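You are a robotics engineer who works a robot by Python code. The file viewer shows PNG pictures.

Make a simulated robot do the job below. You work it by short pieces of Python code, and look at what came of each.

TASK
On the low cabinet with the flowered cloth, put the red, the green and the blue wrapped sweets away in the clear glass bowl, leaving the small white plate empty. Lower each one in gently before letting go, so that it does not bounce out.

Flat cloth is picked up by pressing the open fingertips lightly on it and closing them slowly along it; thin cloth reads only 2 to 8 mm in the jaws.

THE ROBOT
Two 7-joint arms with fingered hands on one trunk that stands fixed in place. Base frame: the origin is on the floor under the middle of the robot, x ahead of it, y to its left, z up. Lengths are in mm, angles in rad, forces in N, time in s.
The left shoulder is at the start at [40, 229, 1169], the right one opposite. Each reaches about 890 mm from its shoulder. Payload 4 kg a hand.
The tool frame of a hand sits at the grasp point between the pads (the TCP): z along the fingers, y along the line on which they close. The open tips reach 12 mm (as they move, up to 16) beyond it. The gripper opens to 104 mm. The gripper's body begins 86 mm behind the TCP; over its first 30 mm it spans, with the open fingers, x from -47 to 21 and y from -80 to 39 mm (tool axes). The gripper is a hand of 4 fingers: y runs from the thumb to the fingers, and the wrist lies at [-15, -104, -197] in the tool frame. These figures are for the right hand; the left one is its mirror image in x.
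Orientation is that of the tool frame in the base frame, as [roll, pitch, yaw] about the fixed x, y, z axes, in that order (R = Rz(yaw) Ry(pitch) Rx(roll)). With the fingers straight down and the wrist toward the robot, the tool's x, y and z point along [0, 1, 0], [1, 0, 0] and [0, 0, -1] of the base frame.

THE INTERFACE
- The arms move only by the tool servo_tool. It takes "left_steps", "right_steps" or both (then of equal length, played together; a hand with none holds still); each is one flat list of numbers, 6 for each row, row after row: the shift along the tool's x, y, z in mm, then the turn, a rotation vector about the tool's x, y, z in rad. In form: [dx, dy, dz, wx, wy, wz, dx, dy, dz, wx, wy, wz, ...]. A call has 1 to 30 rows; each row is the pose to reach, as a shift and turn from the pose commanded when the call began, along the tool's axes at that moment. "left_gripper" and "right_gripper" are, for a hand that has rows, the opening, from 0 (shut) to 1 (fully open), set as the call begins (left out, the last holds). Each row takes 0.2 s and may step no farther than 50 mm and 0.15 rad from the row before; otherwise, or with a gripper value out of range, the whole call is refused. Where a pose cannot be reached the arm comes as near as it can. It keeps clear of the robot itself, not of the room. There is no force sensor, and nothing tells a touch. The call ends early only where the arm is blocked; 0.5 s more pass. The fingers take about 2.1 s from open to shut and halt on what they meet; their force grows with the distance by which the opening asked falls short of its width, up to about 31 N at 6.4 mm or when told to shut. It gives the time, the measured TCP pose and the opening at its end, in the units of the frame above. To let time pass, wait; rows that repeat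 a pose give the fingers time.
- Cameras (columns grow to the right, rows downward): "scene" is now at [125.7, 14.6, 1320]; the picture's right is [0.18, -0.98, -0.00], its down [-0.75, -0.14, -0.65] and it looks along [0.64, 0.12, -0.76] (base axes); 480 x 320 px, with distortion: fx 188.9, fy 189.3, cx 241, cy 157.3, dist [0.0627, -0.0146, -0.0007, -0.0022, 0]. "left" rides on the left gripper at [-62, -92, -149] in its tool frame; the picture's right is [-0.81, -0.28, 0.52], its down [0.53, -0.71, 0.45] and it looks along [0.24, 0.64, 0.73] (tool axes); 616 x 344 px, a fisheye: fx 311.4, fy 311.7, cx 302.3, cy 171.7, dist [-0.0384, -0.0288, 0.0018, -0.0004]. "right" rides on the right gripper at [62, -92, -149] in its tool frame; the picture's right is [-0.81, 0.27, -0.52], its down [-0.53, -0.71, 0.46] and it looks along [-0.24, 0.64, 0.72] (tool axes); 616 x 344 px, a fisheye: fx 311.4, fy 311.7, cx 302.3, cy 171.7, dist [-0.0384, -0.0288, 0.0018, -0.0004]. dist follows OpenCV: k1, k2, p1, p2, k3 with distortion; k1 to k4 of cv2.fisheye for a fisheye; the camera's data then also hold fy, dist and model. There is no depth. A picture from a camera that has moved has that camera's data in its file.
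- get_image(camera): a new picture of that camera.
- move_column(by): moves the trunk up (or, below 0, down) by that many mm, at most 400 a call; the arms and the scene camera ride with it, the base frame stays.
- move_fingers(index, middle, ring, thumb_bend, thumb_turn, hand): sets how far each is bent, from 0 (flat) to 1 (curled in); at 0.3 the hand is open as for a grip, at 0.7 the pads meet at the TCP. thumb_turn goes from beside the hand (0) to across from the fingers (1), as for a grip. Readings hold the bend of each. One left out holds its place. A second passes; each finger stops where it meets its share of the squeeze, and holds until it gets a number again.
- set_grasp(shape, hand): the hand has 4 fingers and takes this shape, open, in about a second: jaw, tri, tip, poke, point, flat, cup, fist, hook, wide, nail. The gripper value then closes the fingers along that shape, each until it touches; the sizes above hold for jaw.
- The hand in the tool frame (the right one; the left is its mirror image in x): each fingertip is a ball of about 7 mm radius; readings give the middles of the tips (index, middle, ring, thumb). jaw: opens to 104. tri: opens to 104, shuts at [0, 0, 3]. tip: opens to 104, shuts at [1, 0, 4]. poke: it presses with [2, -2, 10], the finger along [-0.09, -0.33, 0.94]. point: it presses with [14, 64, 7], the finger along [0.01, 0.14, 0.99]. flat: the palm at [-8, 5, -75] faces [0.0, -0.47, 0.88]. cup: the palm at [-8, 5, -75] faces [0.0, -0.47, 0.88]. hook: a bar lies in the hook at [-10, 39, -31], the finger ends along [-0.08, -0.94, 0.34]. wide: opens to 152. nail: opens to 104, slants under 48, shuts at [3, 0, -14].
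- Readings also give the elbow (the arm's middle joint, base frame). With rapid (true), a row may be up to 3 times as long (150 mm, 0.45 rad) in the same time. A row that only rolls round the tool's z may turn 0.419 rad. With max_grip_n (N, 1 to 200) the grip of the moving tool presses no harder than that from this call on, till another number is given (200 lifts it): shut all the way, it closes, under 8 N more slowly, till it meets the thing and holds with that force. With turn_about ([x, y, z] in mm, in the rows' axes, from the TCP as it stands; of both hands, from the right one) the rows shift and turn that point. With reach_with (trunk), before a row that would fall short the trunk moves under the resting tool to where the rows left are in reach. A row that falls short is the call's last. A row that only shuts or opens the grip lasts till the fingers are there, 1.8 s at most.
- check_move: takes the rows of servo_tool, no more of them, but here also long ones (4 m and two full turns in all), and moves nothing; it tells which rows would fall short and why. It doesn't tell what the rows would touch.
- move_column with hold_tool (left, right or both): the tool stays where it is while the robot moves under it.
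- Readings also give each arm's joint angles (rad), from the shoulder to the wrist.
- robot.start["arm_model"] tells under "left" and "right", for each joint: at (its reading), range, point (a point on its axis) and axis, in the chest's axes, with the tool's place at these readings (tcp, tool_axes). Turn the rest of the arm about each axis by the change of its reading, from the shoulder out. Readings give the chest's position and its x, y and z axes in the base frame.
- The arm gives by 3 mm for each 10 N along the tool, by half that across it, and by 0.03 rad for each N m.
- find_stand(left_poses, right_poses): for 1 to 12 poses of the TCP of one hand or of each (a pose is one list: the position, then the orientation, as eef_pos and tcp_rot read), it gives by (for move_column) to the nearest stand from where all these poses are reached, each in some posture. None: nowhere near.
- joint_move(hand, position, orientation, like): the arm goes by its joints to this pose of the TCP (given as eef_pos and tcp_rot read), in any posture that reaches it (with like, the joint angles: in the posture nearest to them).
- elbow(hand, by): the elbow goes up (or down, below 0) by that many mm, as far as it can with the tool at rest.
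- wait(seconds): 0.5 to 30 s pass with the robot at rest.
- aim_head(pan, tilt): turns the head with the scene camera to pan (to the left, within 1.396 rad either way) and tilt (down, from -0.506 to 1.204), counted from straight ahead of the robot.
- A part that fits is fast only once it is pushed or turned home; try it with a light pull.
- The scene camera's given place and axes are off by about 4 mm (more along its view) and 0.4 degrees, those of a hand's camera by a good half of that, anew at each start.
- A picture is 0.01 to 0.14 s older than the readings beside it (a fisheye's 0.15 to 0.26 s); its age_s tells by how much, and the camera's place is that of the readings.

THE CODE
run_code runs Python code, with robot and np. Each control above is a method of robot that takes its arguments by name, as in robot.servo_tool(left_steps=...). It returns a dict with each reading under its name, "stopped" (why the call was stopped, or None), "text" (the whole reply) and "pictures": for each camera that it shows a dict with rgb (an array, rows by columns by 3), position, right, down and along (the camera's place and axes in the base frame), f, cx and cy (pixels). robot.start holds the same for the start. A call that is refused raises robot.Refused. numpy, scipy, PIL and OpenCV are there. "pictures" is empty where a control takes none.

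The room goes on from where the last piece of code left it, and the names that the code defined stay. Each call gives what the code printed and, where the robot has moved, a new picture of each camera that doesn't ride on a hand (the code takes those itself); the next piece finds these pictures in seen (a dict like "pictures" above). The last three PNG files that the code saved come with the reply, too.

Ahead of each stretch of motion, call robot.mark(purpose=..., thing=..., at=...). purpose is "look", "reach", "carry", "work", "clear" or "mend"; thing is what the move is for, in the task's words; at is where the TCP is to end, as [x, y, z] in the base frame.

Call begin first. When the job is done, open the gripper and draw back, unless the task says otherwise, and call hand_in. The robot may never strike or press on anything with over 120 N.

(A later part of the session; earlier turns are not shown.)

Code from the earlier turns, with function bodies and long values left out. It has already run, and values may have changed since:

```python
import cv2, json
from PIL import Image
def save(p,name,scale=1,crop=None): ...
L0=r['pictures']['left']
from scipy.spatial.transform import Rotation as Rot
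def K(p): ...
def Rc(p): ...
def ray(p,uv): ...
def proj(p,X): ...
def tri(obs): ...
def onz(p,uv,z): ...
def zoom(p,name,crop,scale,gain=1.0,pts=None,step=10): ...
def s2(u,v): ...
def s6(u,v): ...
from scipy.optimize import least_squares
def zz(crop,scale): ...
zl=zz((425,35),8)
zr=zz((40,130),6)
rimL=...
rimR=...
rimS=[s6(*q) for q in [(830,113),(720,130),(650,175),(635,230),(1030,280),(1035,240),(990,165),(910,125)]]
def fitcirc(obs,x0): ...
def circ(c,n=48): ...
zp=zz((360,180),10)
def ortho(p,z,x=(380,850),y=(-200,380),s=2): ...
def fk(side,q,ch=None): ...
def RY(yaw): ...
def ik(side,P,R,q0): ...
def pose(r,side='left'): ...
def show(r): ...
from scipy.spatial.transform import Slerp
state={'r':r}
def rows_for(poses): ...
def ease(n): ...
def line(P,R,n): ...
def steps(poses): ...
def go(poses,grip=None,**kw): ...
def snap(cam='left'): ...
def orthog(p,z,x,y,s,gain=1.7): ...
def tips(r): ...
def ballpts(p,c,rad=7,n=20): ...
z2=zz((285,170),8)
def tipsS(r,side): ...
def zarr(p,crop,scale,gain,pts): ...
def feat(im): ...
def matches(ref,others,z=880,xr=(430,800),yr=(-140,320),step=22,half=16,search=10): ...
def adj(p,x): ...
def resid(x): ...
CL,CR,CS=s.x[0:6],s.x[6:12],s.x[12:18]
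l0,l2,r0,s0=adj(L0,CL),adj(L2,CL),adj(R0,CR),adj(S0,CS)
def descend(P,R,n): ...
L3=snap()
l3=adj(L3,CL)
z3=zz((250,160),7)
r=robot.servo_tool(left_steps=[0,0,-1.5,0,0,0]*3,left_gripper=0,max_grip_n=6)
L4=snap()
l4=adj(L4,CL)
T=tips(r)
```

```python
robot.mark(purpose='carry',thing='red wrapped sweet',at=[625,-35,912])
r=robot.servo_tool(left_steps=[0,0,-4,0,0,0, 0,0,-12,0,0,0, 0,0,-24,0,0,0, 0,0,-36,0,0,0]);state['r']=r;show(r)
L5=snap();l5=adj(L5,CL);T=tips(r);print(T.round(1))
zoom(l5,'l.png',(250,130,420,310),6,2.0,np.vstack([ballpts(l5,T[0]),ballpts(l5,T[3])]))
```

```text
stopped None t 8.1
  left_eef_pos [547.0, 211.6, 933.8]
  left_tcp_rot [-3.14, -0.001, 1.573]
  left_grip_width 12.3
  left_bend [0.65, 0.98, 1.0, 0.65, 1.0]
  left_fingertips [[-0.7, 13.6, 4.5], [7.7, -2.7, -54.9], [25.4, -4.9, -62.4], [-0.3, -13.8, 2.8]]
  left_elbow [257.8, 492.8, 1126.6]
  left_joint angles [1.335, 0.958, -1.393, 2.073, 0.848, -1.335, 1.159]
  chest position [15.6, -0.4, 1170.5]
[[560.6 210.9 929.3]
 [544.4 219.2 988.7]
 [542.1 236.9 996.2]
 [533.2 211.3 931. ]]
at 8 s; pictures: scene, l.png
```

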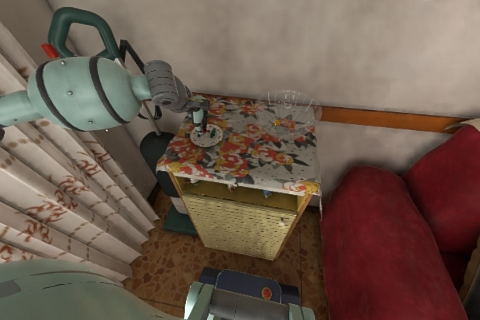

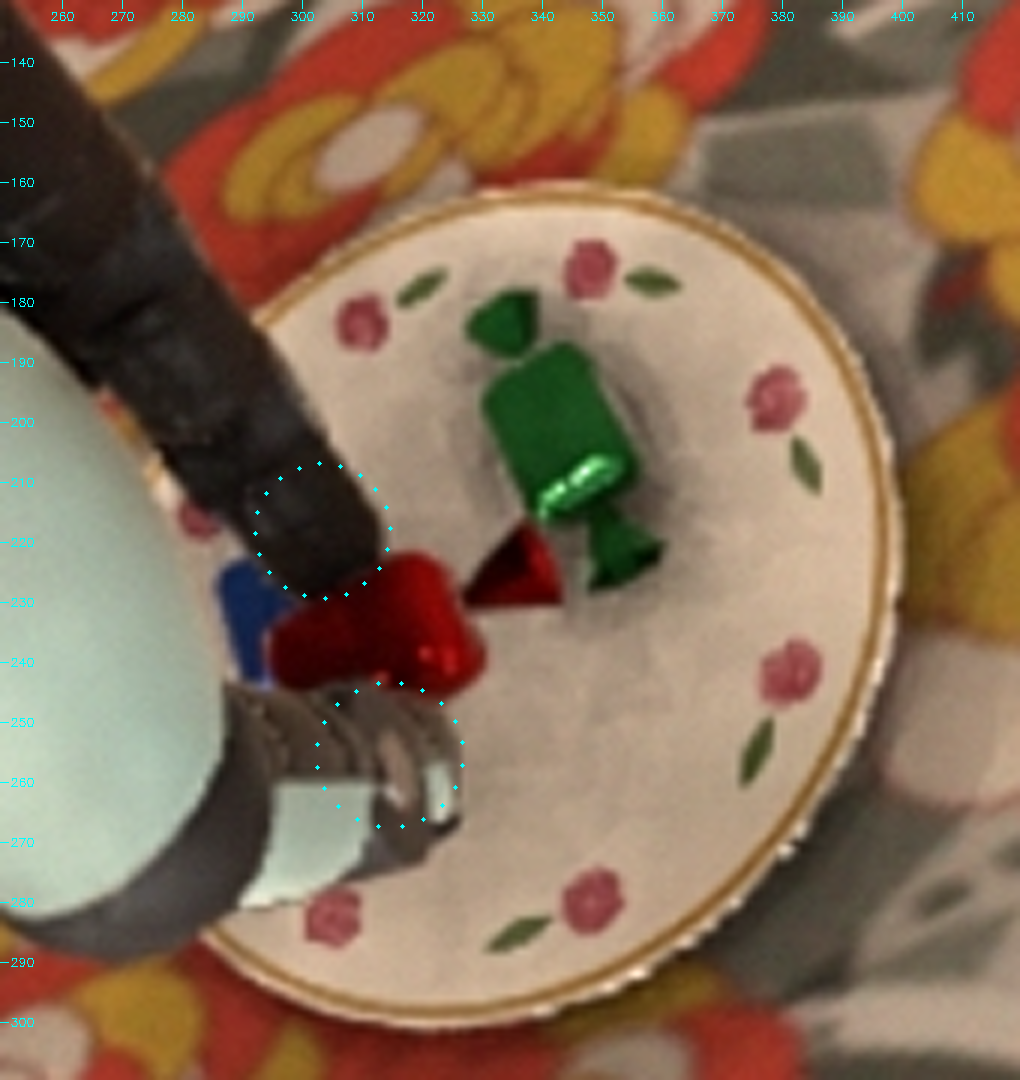

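```python
BC=np.array([634.6,-40.5])
def bez(ctrl,R,n,rs=(0,1)):
    from math import comb
    P0,Ra=pose(state['r']);C=np.array([P0]+[np.array(c,float) for c in ctrl]);m=len(C)-1
    t=np.linspace(0,1,400);B=sum(comb(m,i)*((1-t)**(m-i)*t**i)[:,None]*C[i] for i in range(m+1))
    L=np.r_[0,np.cumsum(np.linalg.norm(np.diff(B,axis=0),axis=1))];sl=Slerp([0,1],Rot.from_matrix([Ra,R]));o=[]
    for s in ease(n):
        P=np.array([np.interp(s*L[-1],L,B[:,k]) for k in range(3)])
        o.append((P,sl(float(np.clip((s-rs[0])/(rs[1]-rs[0]),0,1))).as_matrix()))
    return o
def audit(path):
    for (P,R),st in zip(path,steps(path)): print(P.round(),'r',round(np.hypot(*(P[:2]-BC))),st)
path=bez([(549,205,1060),(625,-20,1095),(630,-38,995)],RY(np.pi/2),14);audit(path)
c=robot.check_move(left_steps=rows_for(path))['text'];print(c)
assert c.startswith('every row')
r=go(path)
L6=snap();l6=adj(L6,CL);save(L6,'l.png',2)
zoom(l6,'l2.png',(260,130,460,330),5,1.8)
```

```text
[547. 211. 938.] r 267 (4.7, 0.0)
[548. 209. 952.] r 264 (13.5, 0.0)
[550. 202. 972.] r 257 (21.2, 0.0)
[555. 188. 995.] r 242 (27.6, 0.0)
[ 563.  165. 1017.] r 218 (32.6, 0.0)
[ 572.  135. 1035.] r 187 (36.0, 0.0)
[ 584.  102. 1047.] r 151 (37.7, 0.0)
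[ 596.   66. 1053.] r 114 (37.7, 0.0)
[ 607.   32. 1051.] r 78 (36.0, 0.0)
[ 617.    2. 1043.] r 46 (32.5, 0.0)
[ 624.  -20. 1029.] r 23 (27.5, 0.0)
[ 628.  -32. 1012.] r 10 (21.1, 0.0)
[ 630.  -37. 1000.] r 6 (13.5, 0.0)
[630. -38. 995.] r 5 (4.7, 0.0)
every row is in reach
left fingertips at the last pose, as now bent (base frame): [[643.0, -39.0, 991.0], [627.0, -30.0, 1050.0], [625.0, -13.0, 1057.0], [616.0, -38.0, 992.0]]
stopped None t 11.3
  left_eef_pos [632.0, -36.5, 995.8]
  left_tcp_rot [3.137, -0.003, 1.564]
  left_grip_width 14.9
  left_bend [0.65, 0.98, 0.99, 0.64, 1.0]
  left_fingertips [[-0.7, 13.6, 4.5], [8.1, -2.7, -54.7], [25.4, -4.9, -62.4], [-0.5, -14.1, 2.3]]
  left_elbow [384.5, 268.1, 1165.7]
  left_joint angles [1.541, 0.194, -1.442, 1.457, 0.897, -1.475, 1.243]
  chest position [15.7, 0.3, 1168.2]
at 11 s; pictures: scene, l.png, l2.png
```

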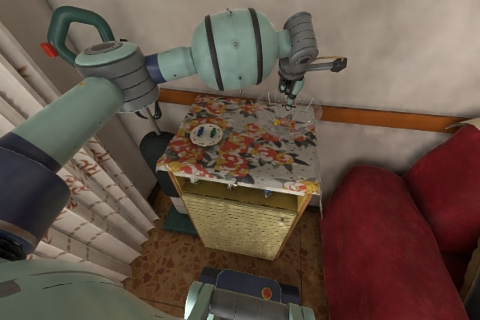

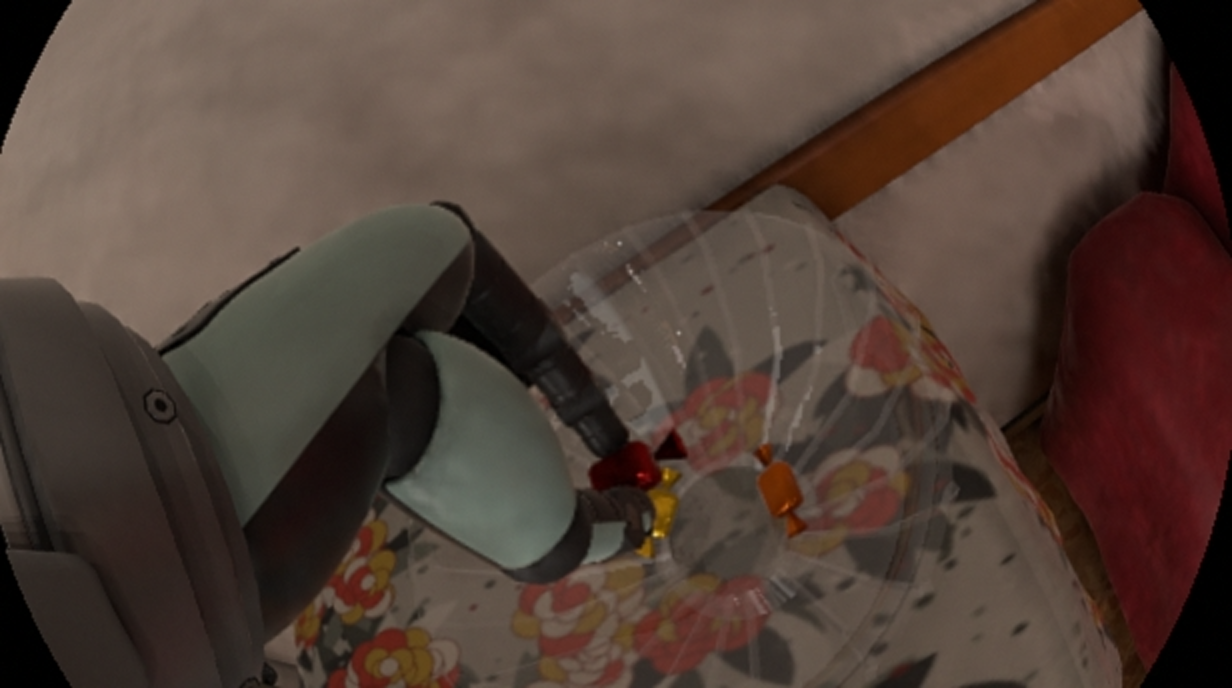

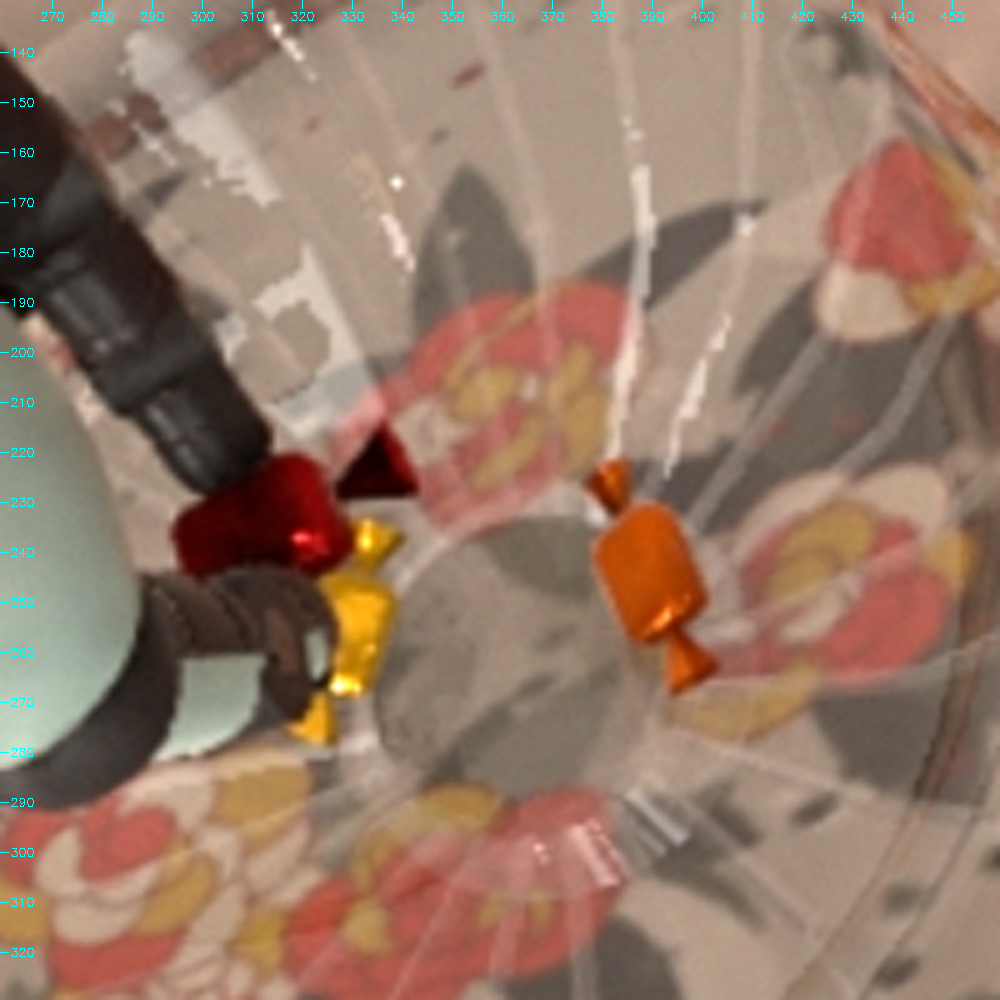

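```python
L6=snap();l6=adj(L6,CL)
z6=zz((260,130),5)
print('orange',tri([(l6,z6(650,572)),(l0,zl(667,581)),(r0,zr(548,636)),(s0,s6(856,331))]))
print('orange far wing',tri([(l6,z6(608,482)),(l0,zl(622,535)),(r0,zr(580,588))]))
print('orange near wing',tri([(l6,z6(690,662)),(l0,zl(714,633)),(r0,zr(516,684))]))
print('yellow',tri([(l6,z6(355,632)),(l0,zl(465,645)),(r0,zr(431,478)),(s0,s6(760,315))]))
print('yellow far wing',tri([(l6,z6(376,540)),(l0,zl(466,578)),(r0,zr(485,462))]))
print('yellow near wing',tri([(l6,z6(315,725)),(l0,zl(460,708)),(r0,zr(378,491))]))
fc=[z6(*q) for q in [(550,513),(470,535),(405,590),(375,680),(390,750),(590,518)]]
for z in (880,885,890,895,900,905):
    P=np.array([onz(l6,uv,z)[:2] for uv in fc]);s=least_squares(lambda x:np.hypot(*(P-x[:2]).T)-x[2],[634,-40,25]);print(z,s.x.round(1))
rim6=[s2(*q) for q in [(560,268),(620,235),(700,211),(780,213),(850,250),(915,330),(950,420),(955,520),(925,620)]]
print(fitcirc([(l0,rimL),(r0,rimR),(s0,rimS),(l6,rim6)],[640,-35,970,100]))
Image.fromarray(np.hstack([orthog(p,898,(575,695),(-100,20),6,1.5) for p in (l6,r0)])).save('o.png')
zoom(l6,'l2.png',(240,90,520,344),4,1.8,np.vstack([circ([634.6,-40.5,985,98.3]),circ([634.6,-40.5,897,23],24)]),step=20)
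```

```text
orange (array([632.6, -67.8, 913.6]), [[-1.5, 0.5], [0.0, -1.6], [-0.6, -0.5], [0.1, 0.9]])
orange far wing (array([651.7, -68.9, 907.2]), [[1.0, 1.0], [-0.2, -0.3], [-0.0, -0.3]])
orange near wing (array([616.7, -67.7, 907.4]), [[0.6, 0.9], [-0.6, -0.4], [0.1, 0.4]])
yellow (array([653. , -15.8, 905.1]), [[-0.5, 0.6], [-0.3, 0.1], [0.2, 0.2], [0.2, -0.0]])
yellow far wing (array([665.2, -27.4, 909.1]), [[-0.3, 0.1], [-0.1, -0.0], [0.1, 0.2]])
yellow near wing (array([640.1,  -4. , 905.7]), [[0.5, 0.3], [-0.1, -0.2], [-0.1, -0.1]])
880 [641.3 -35.9  30.3]
885 [639.4 -37.1  29.7]
890 [637.5 -38.3  29.1]
895 [635.6 -39.5  28.5]
900 [633.7 -40.7  28. ]
905 [631.8 -41.9  27.4]
(array([634.3, -40.3, 985.3,  98.1]), array([ 1.1,  1.4, -1.6, -2. , -1.1,  0.2,  1.4,  1.2,  0.5,  1.5, -2.5, -5. ,  0.6,  3.5,  0.8,  0.6,  0.9,  1.5,  0.7, -0.6, -0.8, -2. , -1.4,
        0.4,  1. ,  0.3, -0.7,  0.9, -3.8, -1.3,  1.8,  1.3, -0.2,  2.6,  3.8, -1.5, -1.6,  0.1,  1.3, -1.2, -3.2, -1.7,  0.6,  2.3]))
at 11 s; pictures: o.png, l2.png
```

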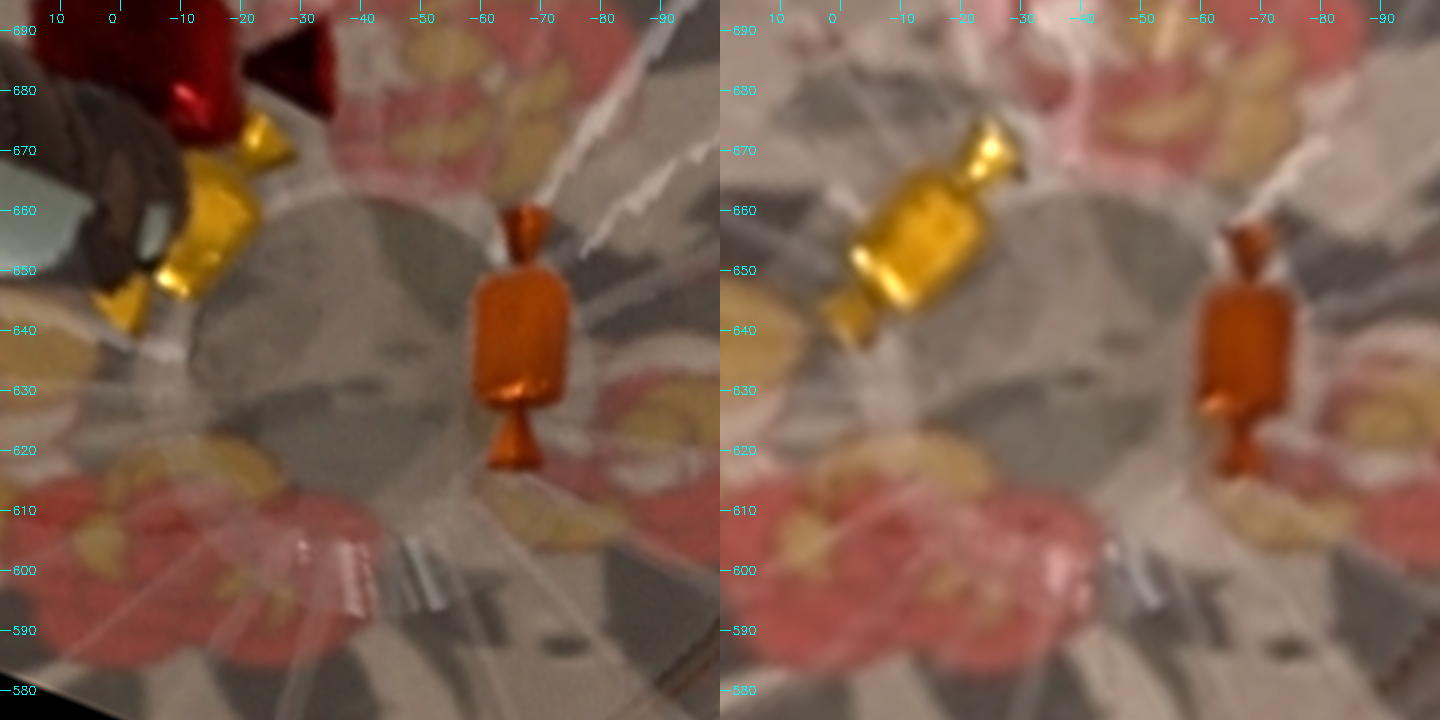

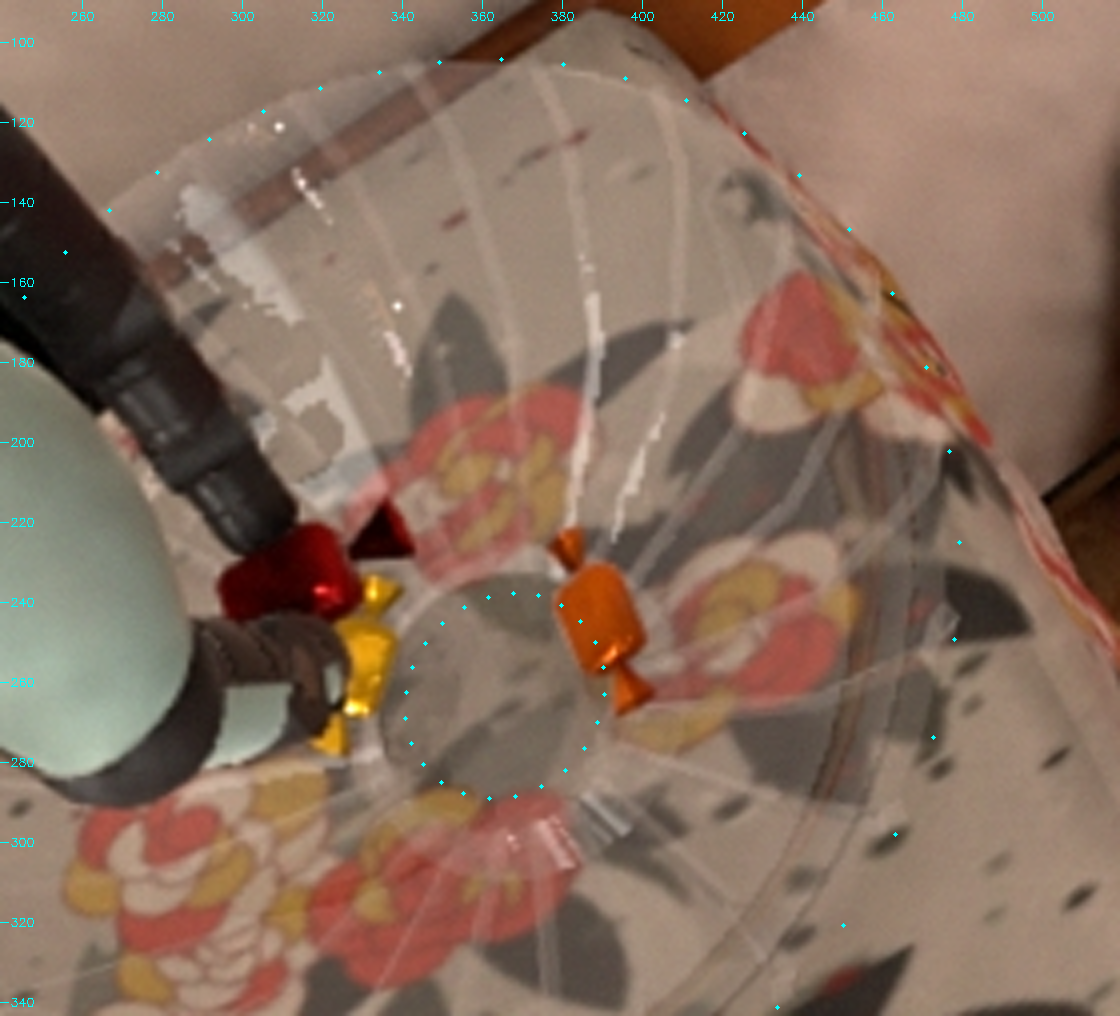

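```python
z4=zz((240,90),4)
def rib(pts):
    top=onz(l6,pts[0],985);a=np.arctan2(top[1]-BC[1],top[0]-BC[0]);n=np.array([-np.sin(a),np.cos(a),0]);o=[]
    for uv in pts:
        d=ray(l6,uv);t=((np.r_[BC,0]-l6['position'])@n)/(d@n);X=l6['position']+t*d;o.append((round(np.hypot(*(X[:2]-BC))),round(X[2])))
    print(round(np.degrees(a)),o)
rib([z4(*q) for q in [(532,64),(560,130),(580,200),(592,300),(593,350),(585,430),(577,490),(572,525)]])
rib([z4(*q) for q in [(652,88),(676,150),(682,230),(676,340),(655,425),(635,470),(613,535)]])
rib([z4(*q) for q in [(410,68),(460,150),(492,250),(512,350),(522,430)]])
for yaw in (0.2,0.4,0.6,2.0,2.3,2.6):
    print(yaw,robot.find_stand(left_poses=[[634,-36,914,np.pi,0,yaw]])['text'])
# where the held sweet is in the hand
P,R=pose(state['r'])
for nm,uv in (('body',z6(265,520)),('wing',z6(385,468))):
    print(nm,(R.T@(onz(l6,uv,P[2]-8)-P)).round(1))
```

```text
-49 [(98, 985), (95, 968), (90, 951), (79, 931), (72, 922), (58, 911), (47, 903), (40, 898)]
-63 [(98, 985), (97, 968), (91, 950), (78, 927), (64, 913), (54, 909), (41, 899)]
-34 [(98, 985), (96, 961), (85, 940), (70, 922), (56, 910)]
0.2 by: 0.0
0.4 by: 0.0
0.6 by: 0.0
2.0 by: 0.0
2.3 by: 0.0
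2.6 by: None
body [-3.1  1.8  8. ]
wing [-19.7  -0.4   7.9]
at 11 s; pictures: scene
```

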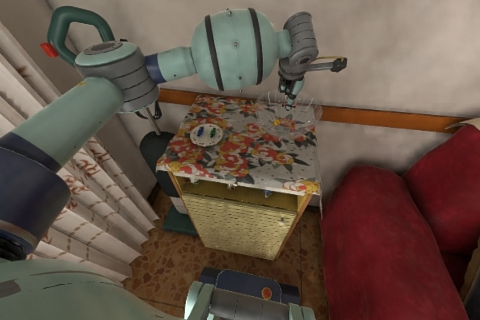

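```python
robot.mark(purpose='carry',thing='red wrapped sweet',at=[627,-33.5,914])
path=descend([627.2,-33.6,914],RY(np.pi/2-0.2),9);audit(path)
r=go(path)
print(robot.check_move(left_steps=[0,0,0,0,0,0])['text'])
L7=snap();l7=adj(L7,CL)
zoom(l7,'l.png',(240,130,440,330),5,1.8)
```

```text
[632. -36. 993.] r 5 (2.7, 0.01)
[631. -36. 986.] r 6 (7.4, 0.029)
[630. -35. 975.] r 7 (11.0, 0.043)
[629. -34. 962.] r 8 (13.2, 0.052)
[627. -34. 948.] r 10 (14.0, 0.055)
[627. -34. 935.] r 10 (13.1, 0.005)
[627. -34. 924.] r 10 (10.9, 0.0)
[627. -34. 917.] r 10 (7.3, 0.0)
[627. -34. 914.] r 10 (2.6, 0.0)
stopped None t 13.4
  left_eef_pos [625.0, -35.9, 914.1]
  left_tcp_rot [-3.141, 0.004, 1.372]
  left_grip_width 14.9
  left_bend [0.65, 0.98, 0.99, 0.64, 1.0]
  left_fingertips [[-0.7, 13.6, 4.5], [8.1, -2.7, -54.7], [25.4, -4.9, -62.4], [-0.5, -14.1, 2.3]]
  left_elbow [375.9, 285.8, 1112.4]
  left_joint angles [1.398, 0.257, -1.482, 1.496, 0.82, -1.274, 1.108]
  chest position [15.8, 0.3, 1168.2]
every row is in reach
left fingertips at the last pose, as now bent (base frame): [[638.0, -39.0, 909.0], [624.0, -27.0, 967.0], [625.0, -10.0, 975.0], [611.0, -33.0, 911.0]]
at 13 s; pictures: scene, l.png
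```

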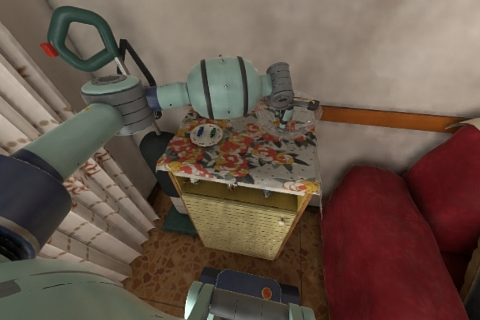

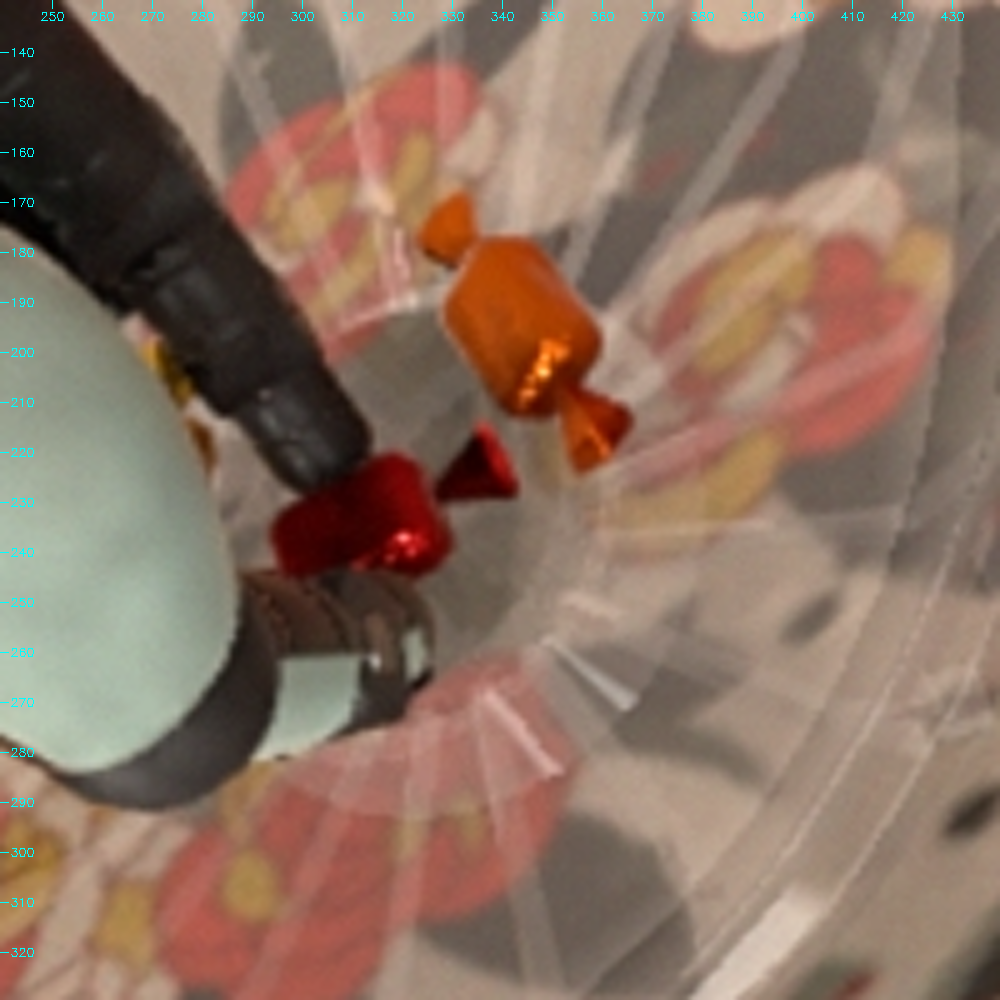

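```python
robot.mark(purpose='clear',thing='red wrapped sweet',at=[625,-36,914])
r=robot.servo_tool(left_steps=[0,0,0,0,0,0],left_gripper=22/104);state['r']=r;show(r)
L8=snap();l8=adj(L8,CL)
zoom(l8,'l.png',(240,130,440,330),5,1.8)
# green as last seen on the plate
z5=zz((250,130),6)
for z in (890,891,892): print('green',onz(l5,z5(560,432),z).round(1),'wings',onz(l5,z5(505,322),z).round(1),onz(l5,z5(622,555),z).round(1))
print('plate',fitcirc([(l5,[z5(*q) for q in [(560,180),(700,205),(830,320),(903,540),(860,760),(700,935),(440,1030),(250,970),(300,278)]]),(l2,[z2(*q) for q in [(640,57),(850,120),(1000,310),(1045,520),(950,800),(720,1020),(480,1073),(260,1010),(300,190),(60,640)]])],[566,211,892,55]))
```

```text
stopped None t 14.9
  left_eef_pos [624.9, -35.8, 914.2]
  left_tcp_rot [-3.141, 0.004, 1.372]
  left_grip_width 21.6
  left_bend [0.61, 0.94, 0.96, 0.61, 1.0]
  left_fingertips [[-0.3, 17.8, 4.6], [7.9, -3.9, -49.4], [24.9, -6.8, -56.2], [-0.3, -17.3, 3.1]]
  left_elbow [375.9, 285.8, 1112.4]
  left_joint angles [1.398, 0.258, -1.482, 1.496, 0.822, -1.276, 1.108]
  chest position [15.8, 0.3, 1168.2]
green [581.  192.5 890. ] wings [599.9 193.2 890. ] [561.6 191.8 890. ]
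green [580.4 192.3 891. ] wings [599.1 192.9 891. ] [561.1 191.6 891. ]
green [579.7 192.1 892. ] wings [598.4 192.7 892. ] [560.5 191.3 892. ]
plate (array([564.7, 208.5, 898.7,  53.1]), array([ 0.2,  0.3, -0.8, -0. ,  1.3,  0.1,  0.3, -0.4,  0.3,  0.6,  0.5, -0.6, -0.1, -0.8, -0. , -0.2, -0. , -1.4,  0.7]))
at 15 s; pictures: scene, l.png
```

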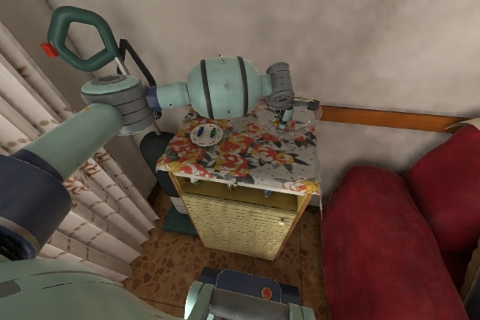

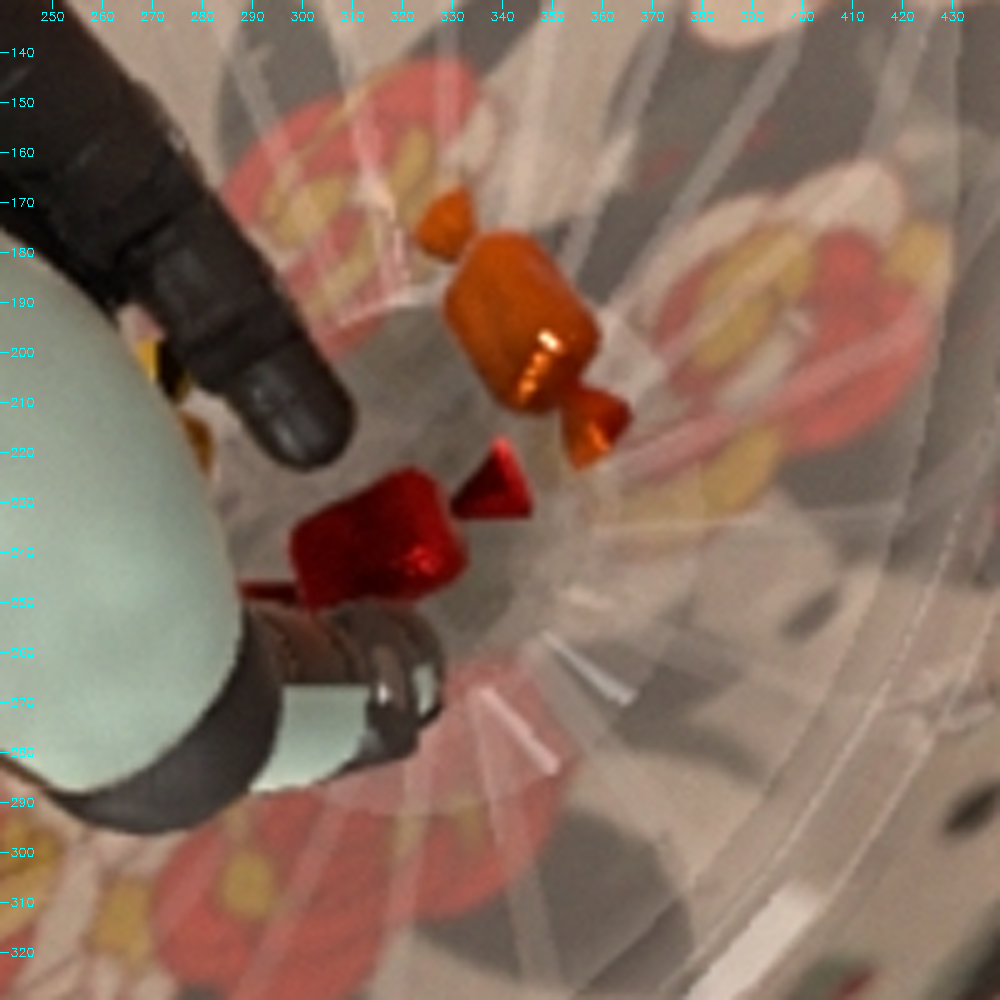

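```python
def bez2(ctrl,R,n,r0=0.15,r1=1.0):
    o=bez(ctrl,R,n);P0,Ra=pose(state['r']);sl=Slerp([0,1],Rot.from_matrix([Ra,R]))
    t=np.clip((np.arange(1,n+1)/n-r0)/(r1-r0),0,1);s=0.6*(3*t**2-2*t**3)+0.4*t
    return [(P,sl(float(min(k,1))).as_matrix()) for (P,_),k in zip(o,s)]
robot.mark(purpose='reach',thing='green wrapped sweet',at=[580.5,192,900])
path=bez2([(625,-36,1010),(625,-36,1130),(582,190,1110),(580.5,192,945)],RY(0.035),17,0.17,1.0);audit(path)
c=robot.check_move(left_steps=rows_for(path))['text'];print(c)
assert c.startswith('every row')
r=go(path)
L9=snap();l9=adj(L9,CL)
zoom(l9,'l.png',(240,150,420,330),6,1.8)
Image.fromarray(np.hstack([orthog(p,891.5,(505,625),(150,270),6) for p in (l5,l9)])).save('o.png')
```

```text
[625. -36. 918.] r 11 (3.9, 0.0)
[625. -36. 929.] r 11 (11.3, 0.0)
[625. -35. 947.] r 11 (17.9, 0.004)
[624. -33. 971.] r 12 (23.8, 0.052)
[623. -28. 999.] r 17 (28.7, 0.072)
[ 621.  -15. 1029.] r 29 (32.6, 0.089)
[ 617.    8. 1056.] r 52 (35.4, 0.103)
[ 610.   41. 1072.] r 85 (37.1, 0.113)
[ 603.   78. 1075.] r 122 (37.8, 0.119)
[ 596.  113. 1066.] r 159 (37.2, 0.123)
[ 590.  143. 1048.] r 189 (35.5, 0.123)
[ 586.  166. 1025.] r 212 (32.6, 0.119)
[ 583.  180. 1000.] r 227 (28.7, 0.112)
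[581. 188. 978.] r 235 (23.8, 0.101)
[581. 191. 960.] r 238 (17.9, 0.087)
[581. 192. 949.] r 239 (11.3, 0.07)
[580. 192. 945.] r 239 (3.9, 0.049)
every row is in reach
left fingertips at the last pose, as now bent (base frame): [[581.0, 174.0, 940.0], [588.0, 197.0, 993.0], [605.0, 200.0, 1000.0], [580.0, 210.0, 941.0]]
stopped None t 18.7
  left_eef_pos [582.2, 192.7, 945.1]
  left_tcp_rot [-3.141, -0.004, 0.032]
  left_grip_width 22.6
  left_bend [0.61, 0.93, 0.95, 0.61, 1.0]
  left_fingertips [[-0.3, 17.8, 4.6], [7.8, -3.9, -47.2], [25.2, -7.1, -55.2], [-0.1, -19.5, 2.9]]
  left_elbow [300.1, 449.3, 1103.5]
  left_joint angles [1.272, 0.761, -1.147, 1.417, 1.84, -1.351, -0.967]
  chest position [15.9, 0.2, 1168.6]
at 19 s; pictures: scene, l.png, o.png
```

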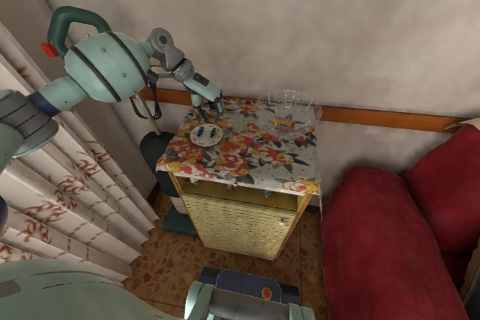

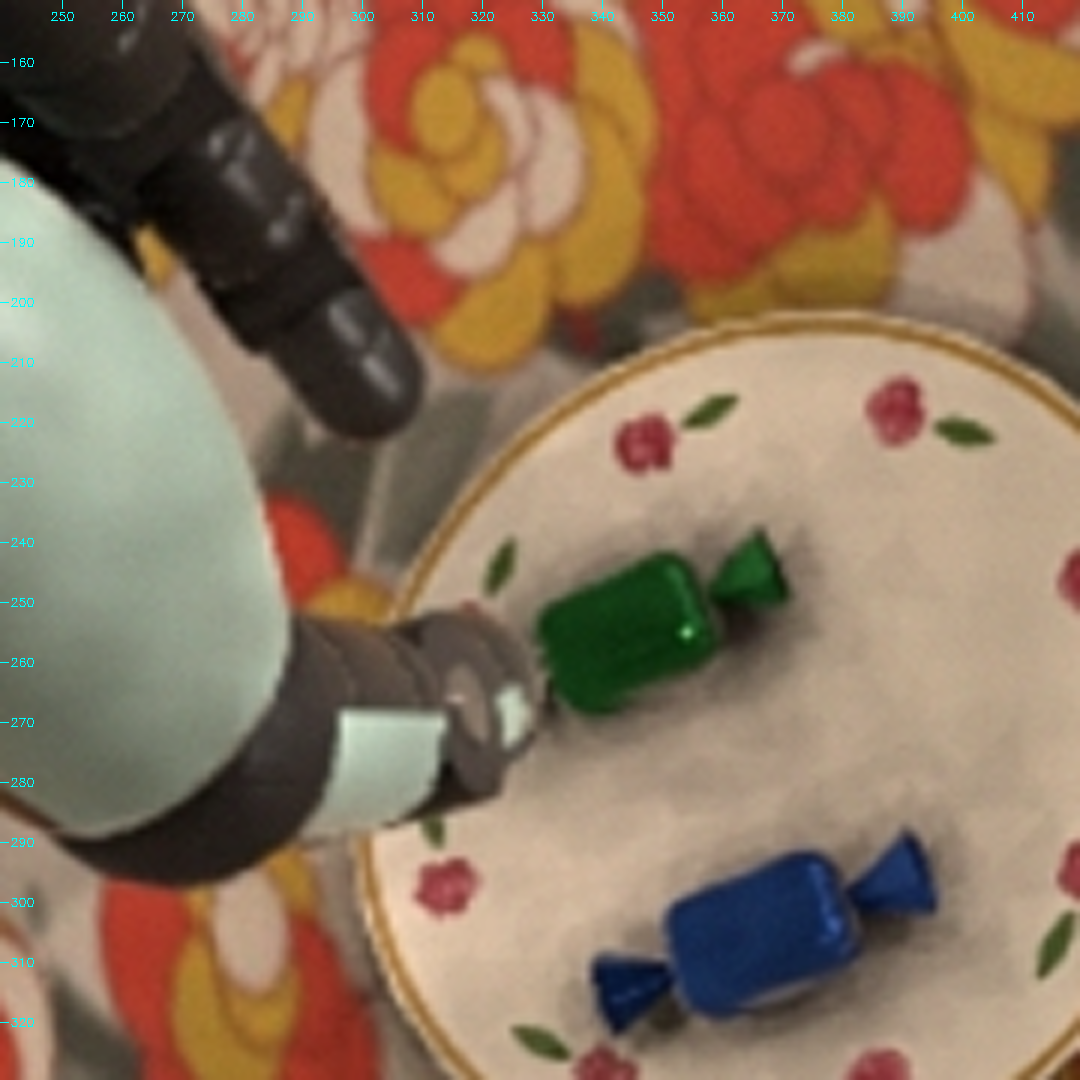

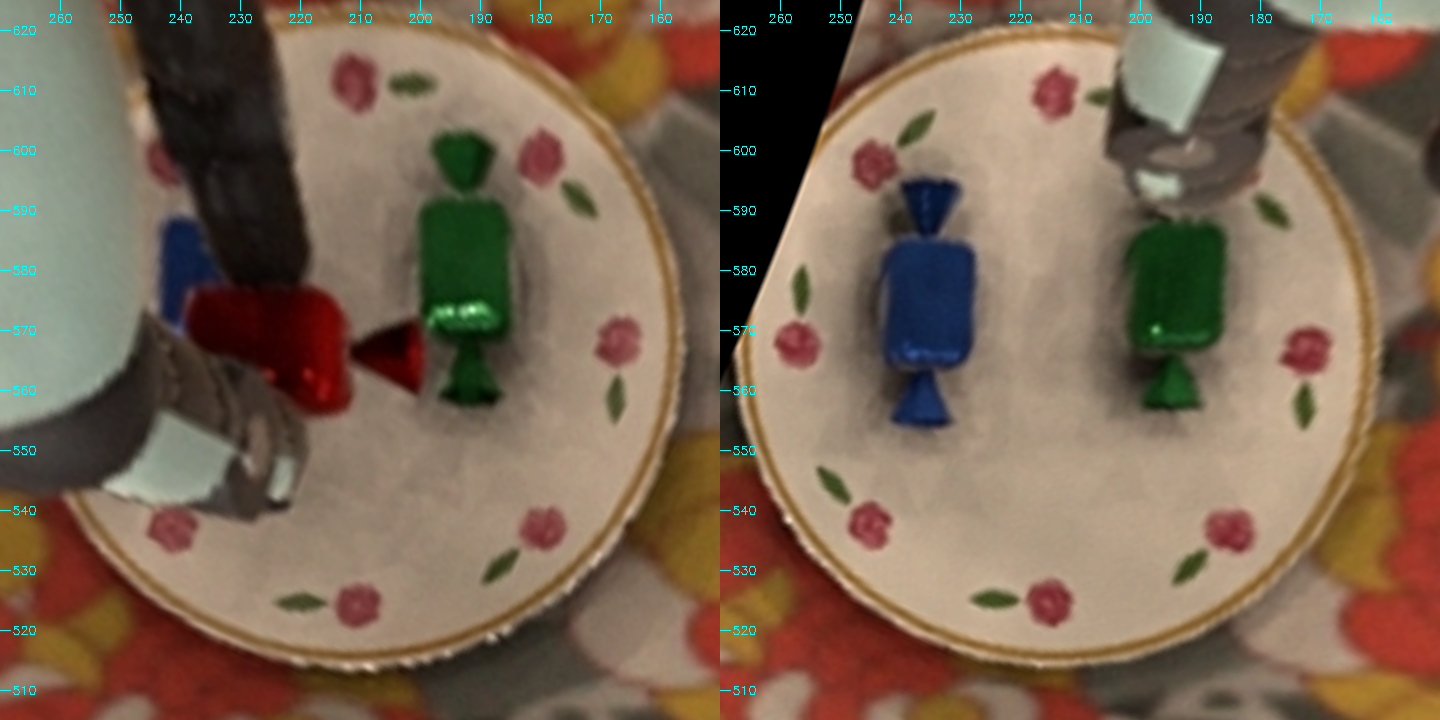

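```python
# camera-to-tool transform from a settled pair (start)
P_,R_=pose(robot.start);camR=R_.T@Rc(L0);camP=R_.T@(L0['position']-P_);print(camP)
def tcp_from(p):
    R=Rc(p)@camR.T;return p['position']-R@camP,R
def settle():
    p=snap();P,R=tcp_from(p);r=dict(state['r']);r['left_eef_pos']=list(P);r['left_tcp_rot']=list(Rot.from_matrix(R).as_euler('xyz'));state['r']=r
    print('settled',P.round(1),np.round(r['left_tcp_rot'],3));return p
L9=settle();l9=adj(L9,CL)
print(robot.check_move(left_steps=[0,0,0,0,0,0])['text'])
Image.fromarray(np.hstack([orthog(p,891.5,(505,625),(150,270),6) for p in (l5,l9)])).save('o.png')
def blob(p,color,box):
    im=p['rgb'].astype(float);R,G,B=im[...,0],im[...,1],im[...,2]
    m={'green':(G>R*1.3)&(G>B*1.3),'blue':(B>R*1.3)&(B>G*1.15),'red':(R>G*3.5)&(R>B*3.5)}[color].astype(np.uint8)
    k=np.zeros_like(m);k[box[1]:box[3],box[0]:box[2]]=1;m*=k
    m=cv2.morphologyEx(m,cv2.MORPH_CLOSE,np.ones((3,3),np.uint8))
    m=cv2.morphologyEx(m,cv2.MORPH_OPEN,cv2.getStructuringElement(cv2.MORPH_ELLIPSE,(13,13)))
    v,u=np.nonzero(m);return (u.mean(),v.mean()),len(u)
g9,n=blob(L9,'green',(300,220,400,290));g5,n5=blob(L5,'green',(300,160,400,240));b9,nb=blob(L9,'blue',(320,270,420,340));print(g9,n,g5,n5,b9,nb)
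print('green',tri([(l9,g9),(l5,g5)]))
for z in (889,890,891,892): print(z,onz(l9,g9,z).round(1),onz(l9,b9,z).round(1))
```

```text
[ -61.54657744  -93.04823805 -148.41679218]
settled [580.2 192.5 942.4] [-3.142 -0.002  0.032]
every row is in reach
left fingertips at the last pose, as now bent (base frame): [[581.0, 174.0, 940.0], [588.0, 196.0, 991.0], [605.0, 200.0, 999.0], [580.0, 211.0, 941.0]]
(np.float64(343.97160243407706), np.float64(255.2576064908722)) 493 (np.float64(342.81262729124234), np.float64(202.21384928716904)) 491 (np.float64(366.25130890052355), np.float64(305.1413612565445)) 573
green (array([578.6, 193. , 890.8]), [[-1.8, -0.2], [0.2, 1.8]])
889 [578. 193. 889.] [575.  234.7 889. ]
890 [577.6 193.4 890. ] [574.7 234.9 890. ]
891 [577.3 193.9 891. ] [574.4 235.2 891. ]
892 [577.  194.3 892. ] [574.1 235.4 892. ]
at 19 s; pictures: scene, o.png
```

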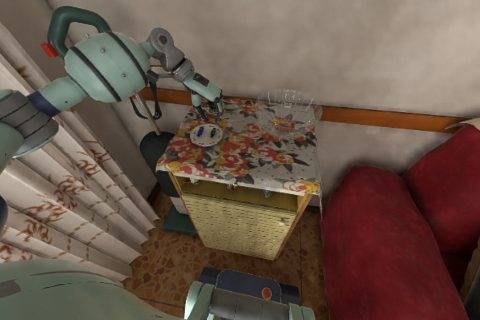

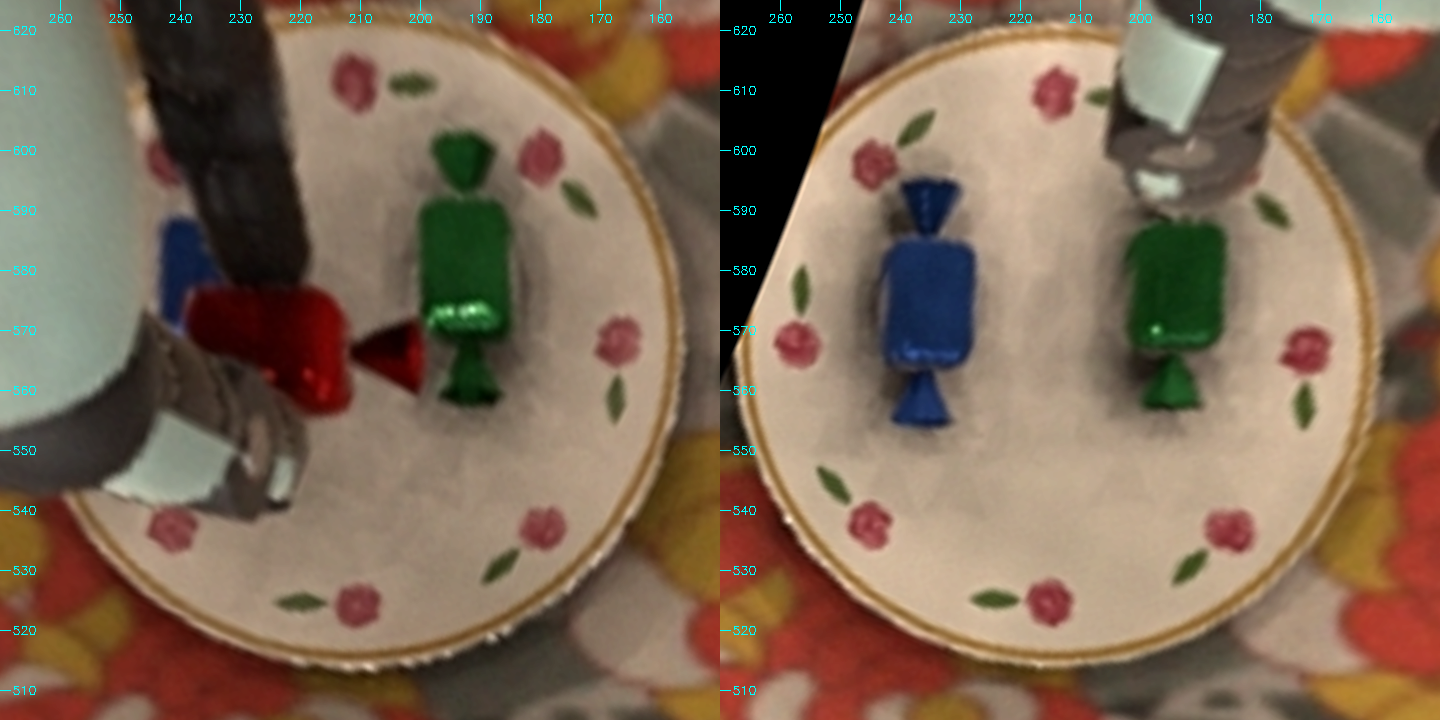

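```python
state['r']['left_eef_pos']=[580.6,192.5,943.4]
r=go(descend([578.3,193.4,900.2],RY(0.02),5))
L10=settle();l10=adj(L10,CL);print(robot.check_move(left_steps=[0,0,0,0,0,0])['text'])
T=tips(state['r'])
zoom(l10,'l.png',(240,150,420,330),6,1.8,np.vstack([ballpts(l10,T[0]),ballpts(l10,T[3])]))
Image.fromarray(np.hstack([orthog(p,891.5,(505,625),(150,270),6) for p in (l9,l10)])).save('o.png')
```

```text
stopped None t 20.2
  left_eef_pos [576.4, 192.6, 901.1]
  left_tcp_rot [-3.141, 0.0, 0.022]
  left_grip_width 22.6
  left_bend [0.61, 0.93, 0.95, 0.61, 1.0]
  left_fingertips [[-0.3, 17.8, 4.6], [7.8, -3.9, -47.2], [25.2, -7.1, -55.2], [-0.1, -19.5, 2.9]]
  left_elbow [293.8, 447.9, 1082.1]
  left_joint angles [1.197, 0.756, -1.154, 1.405, 1.812, -1.302, -1.021]
  chest position [15.7, 0.3, 1168.6]
settled [577.4 192.5 901.2] [3.141 0.    0.024]
every row is in reach
left fingertips at the last pose, as now bent (base frame): [[578.0, 175.0, 897.0], [586.0, 197.0, 948.0], [603.0, 201.0, 956.0], [578.0, 212.0, 898.0]]
at 20 s; pictures: scene, l.png, o.png
```

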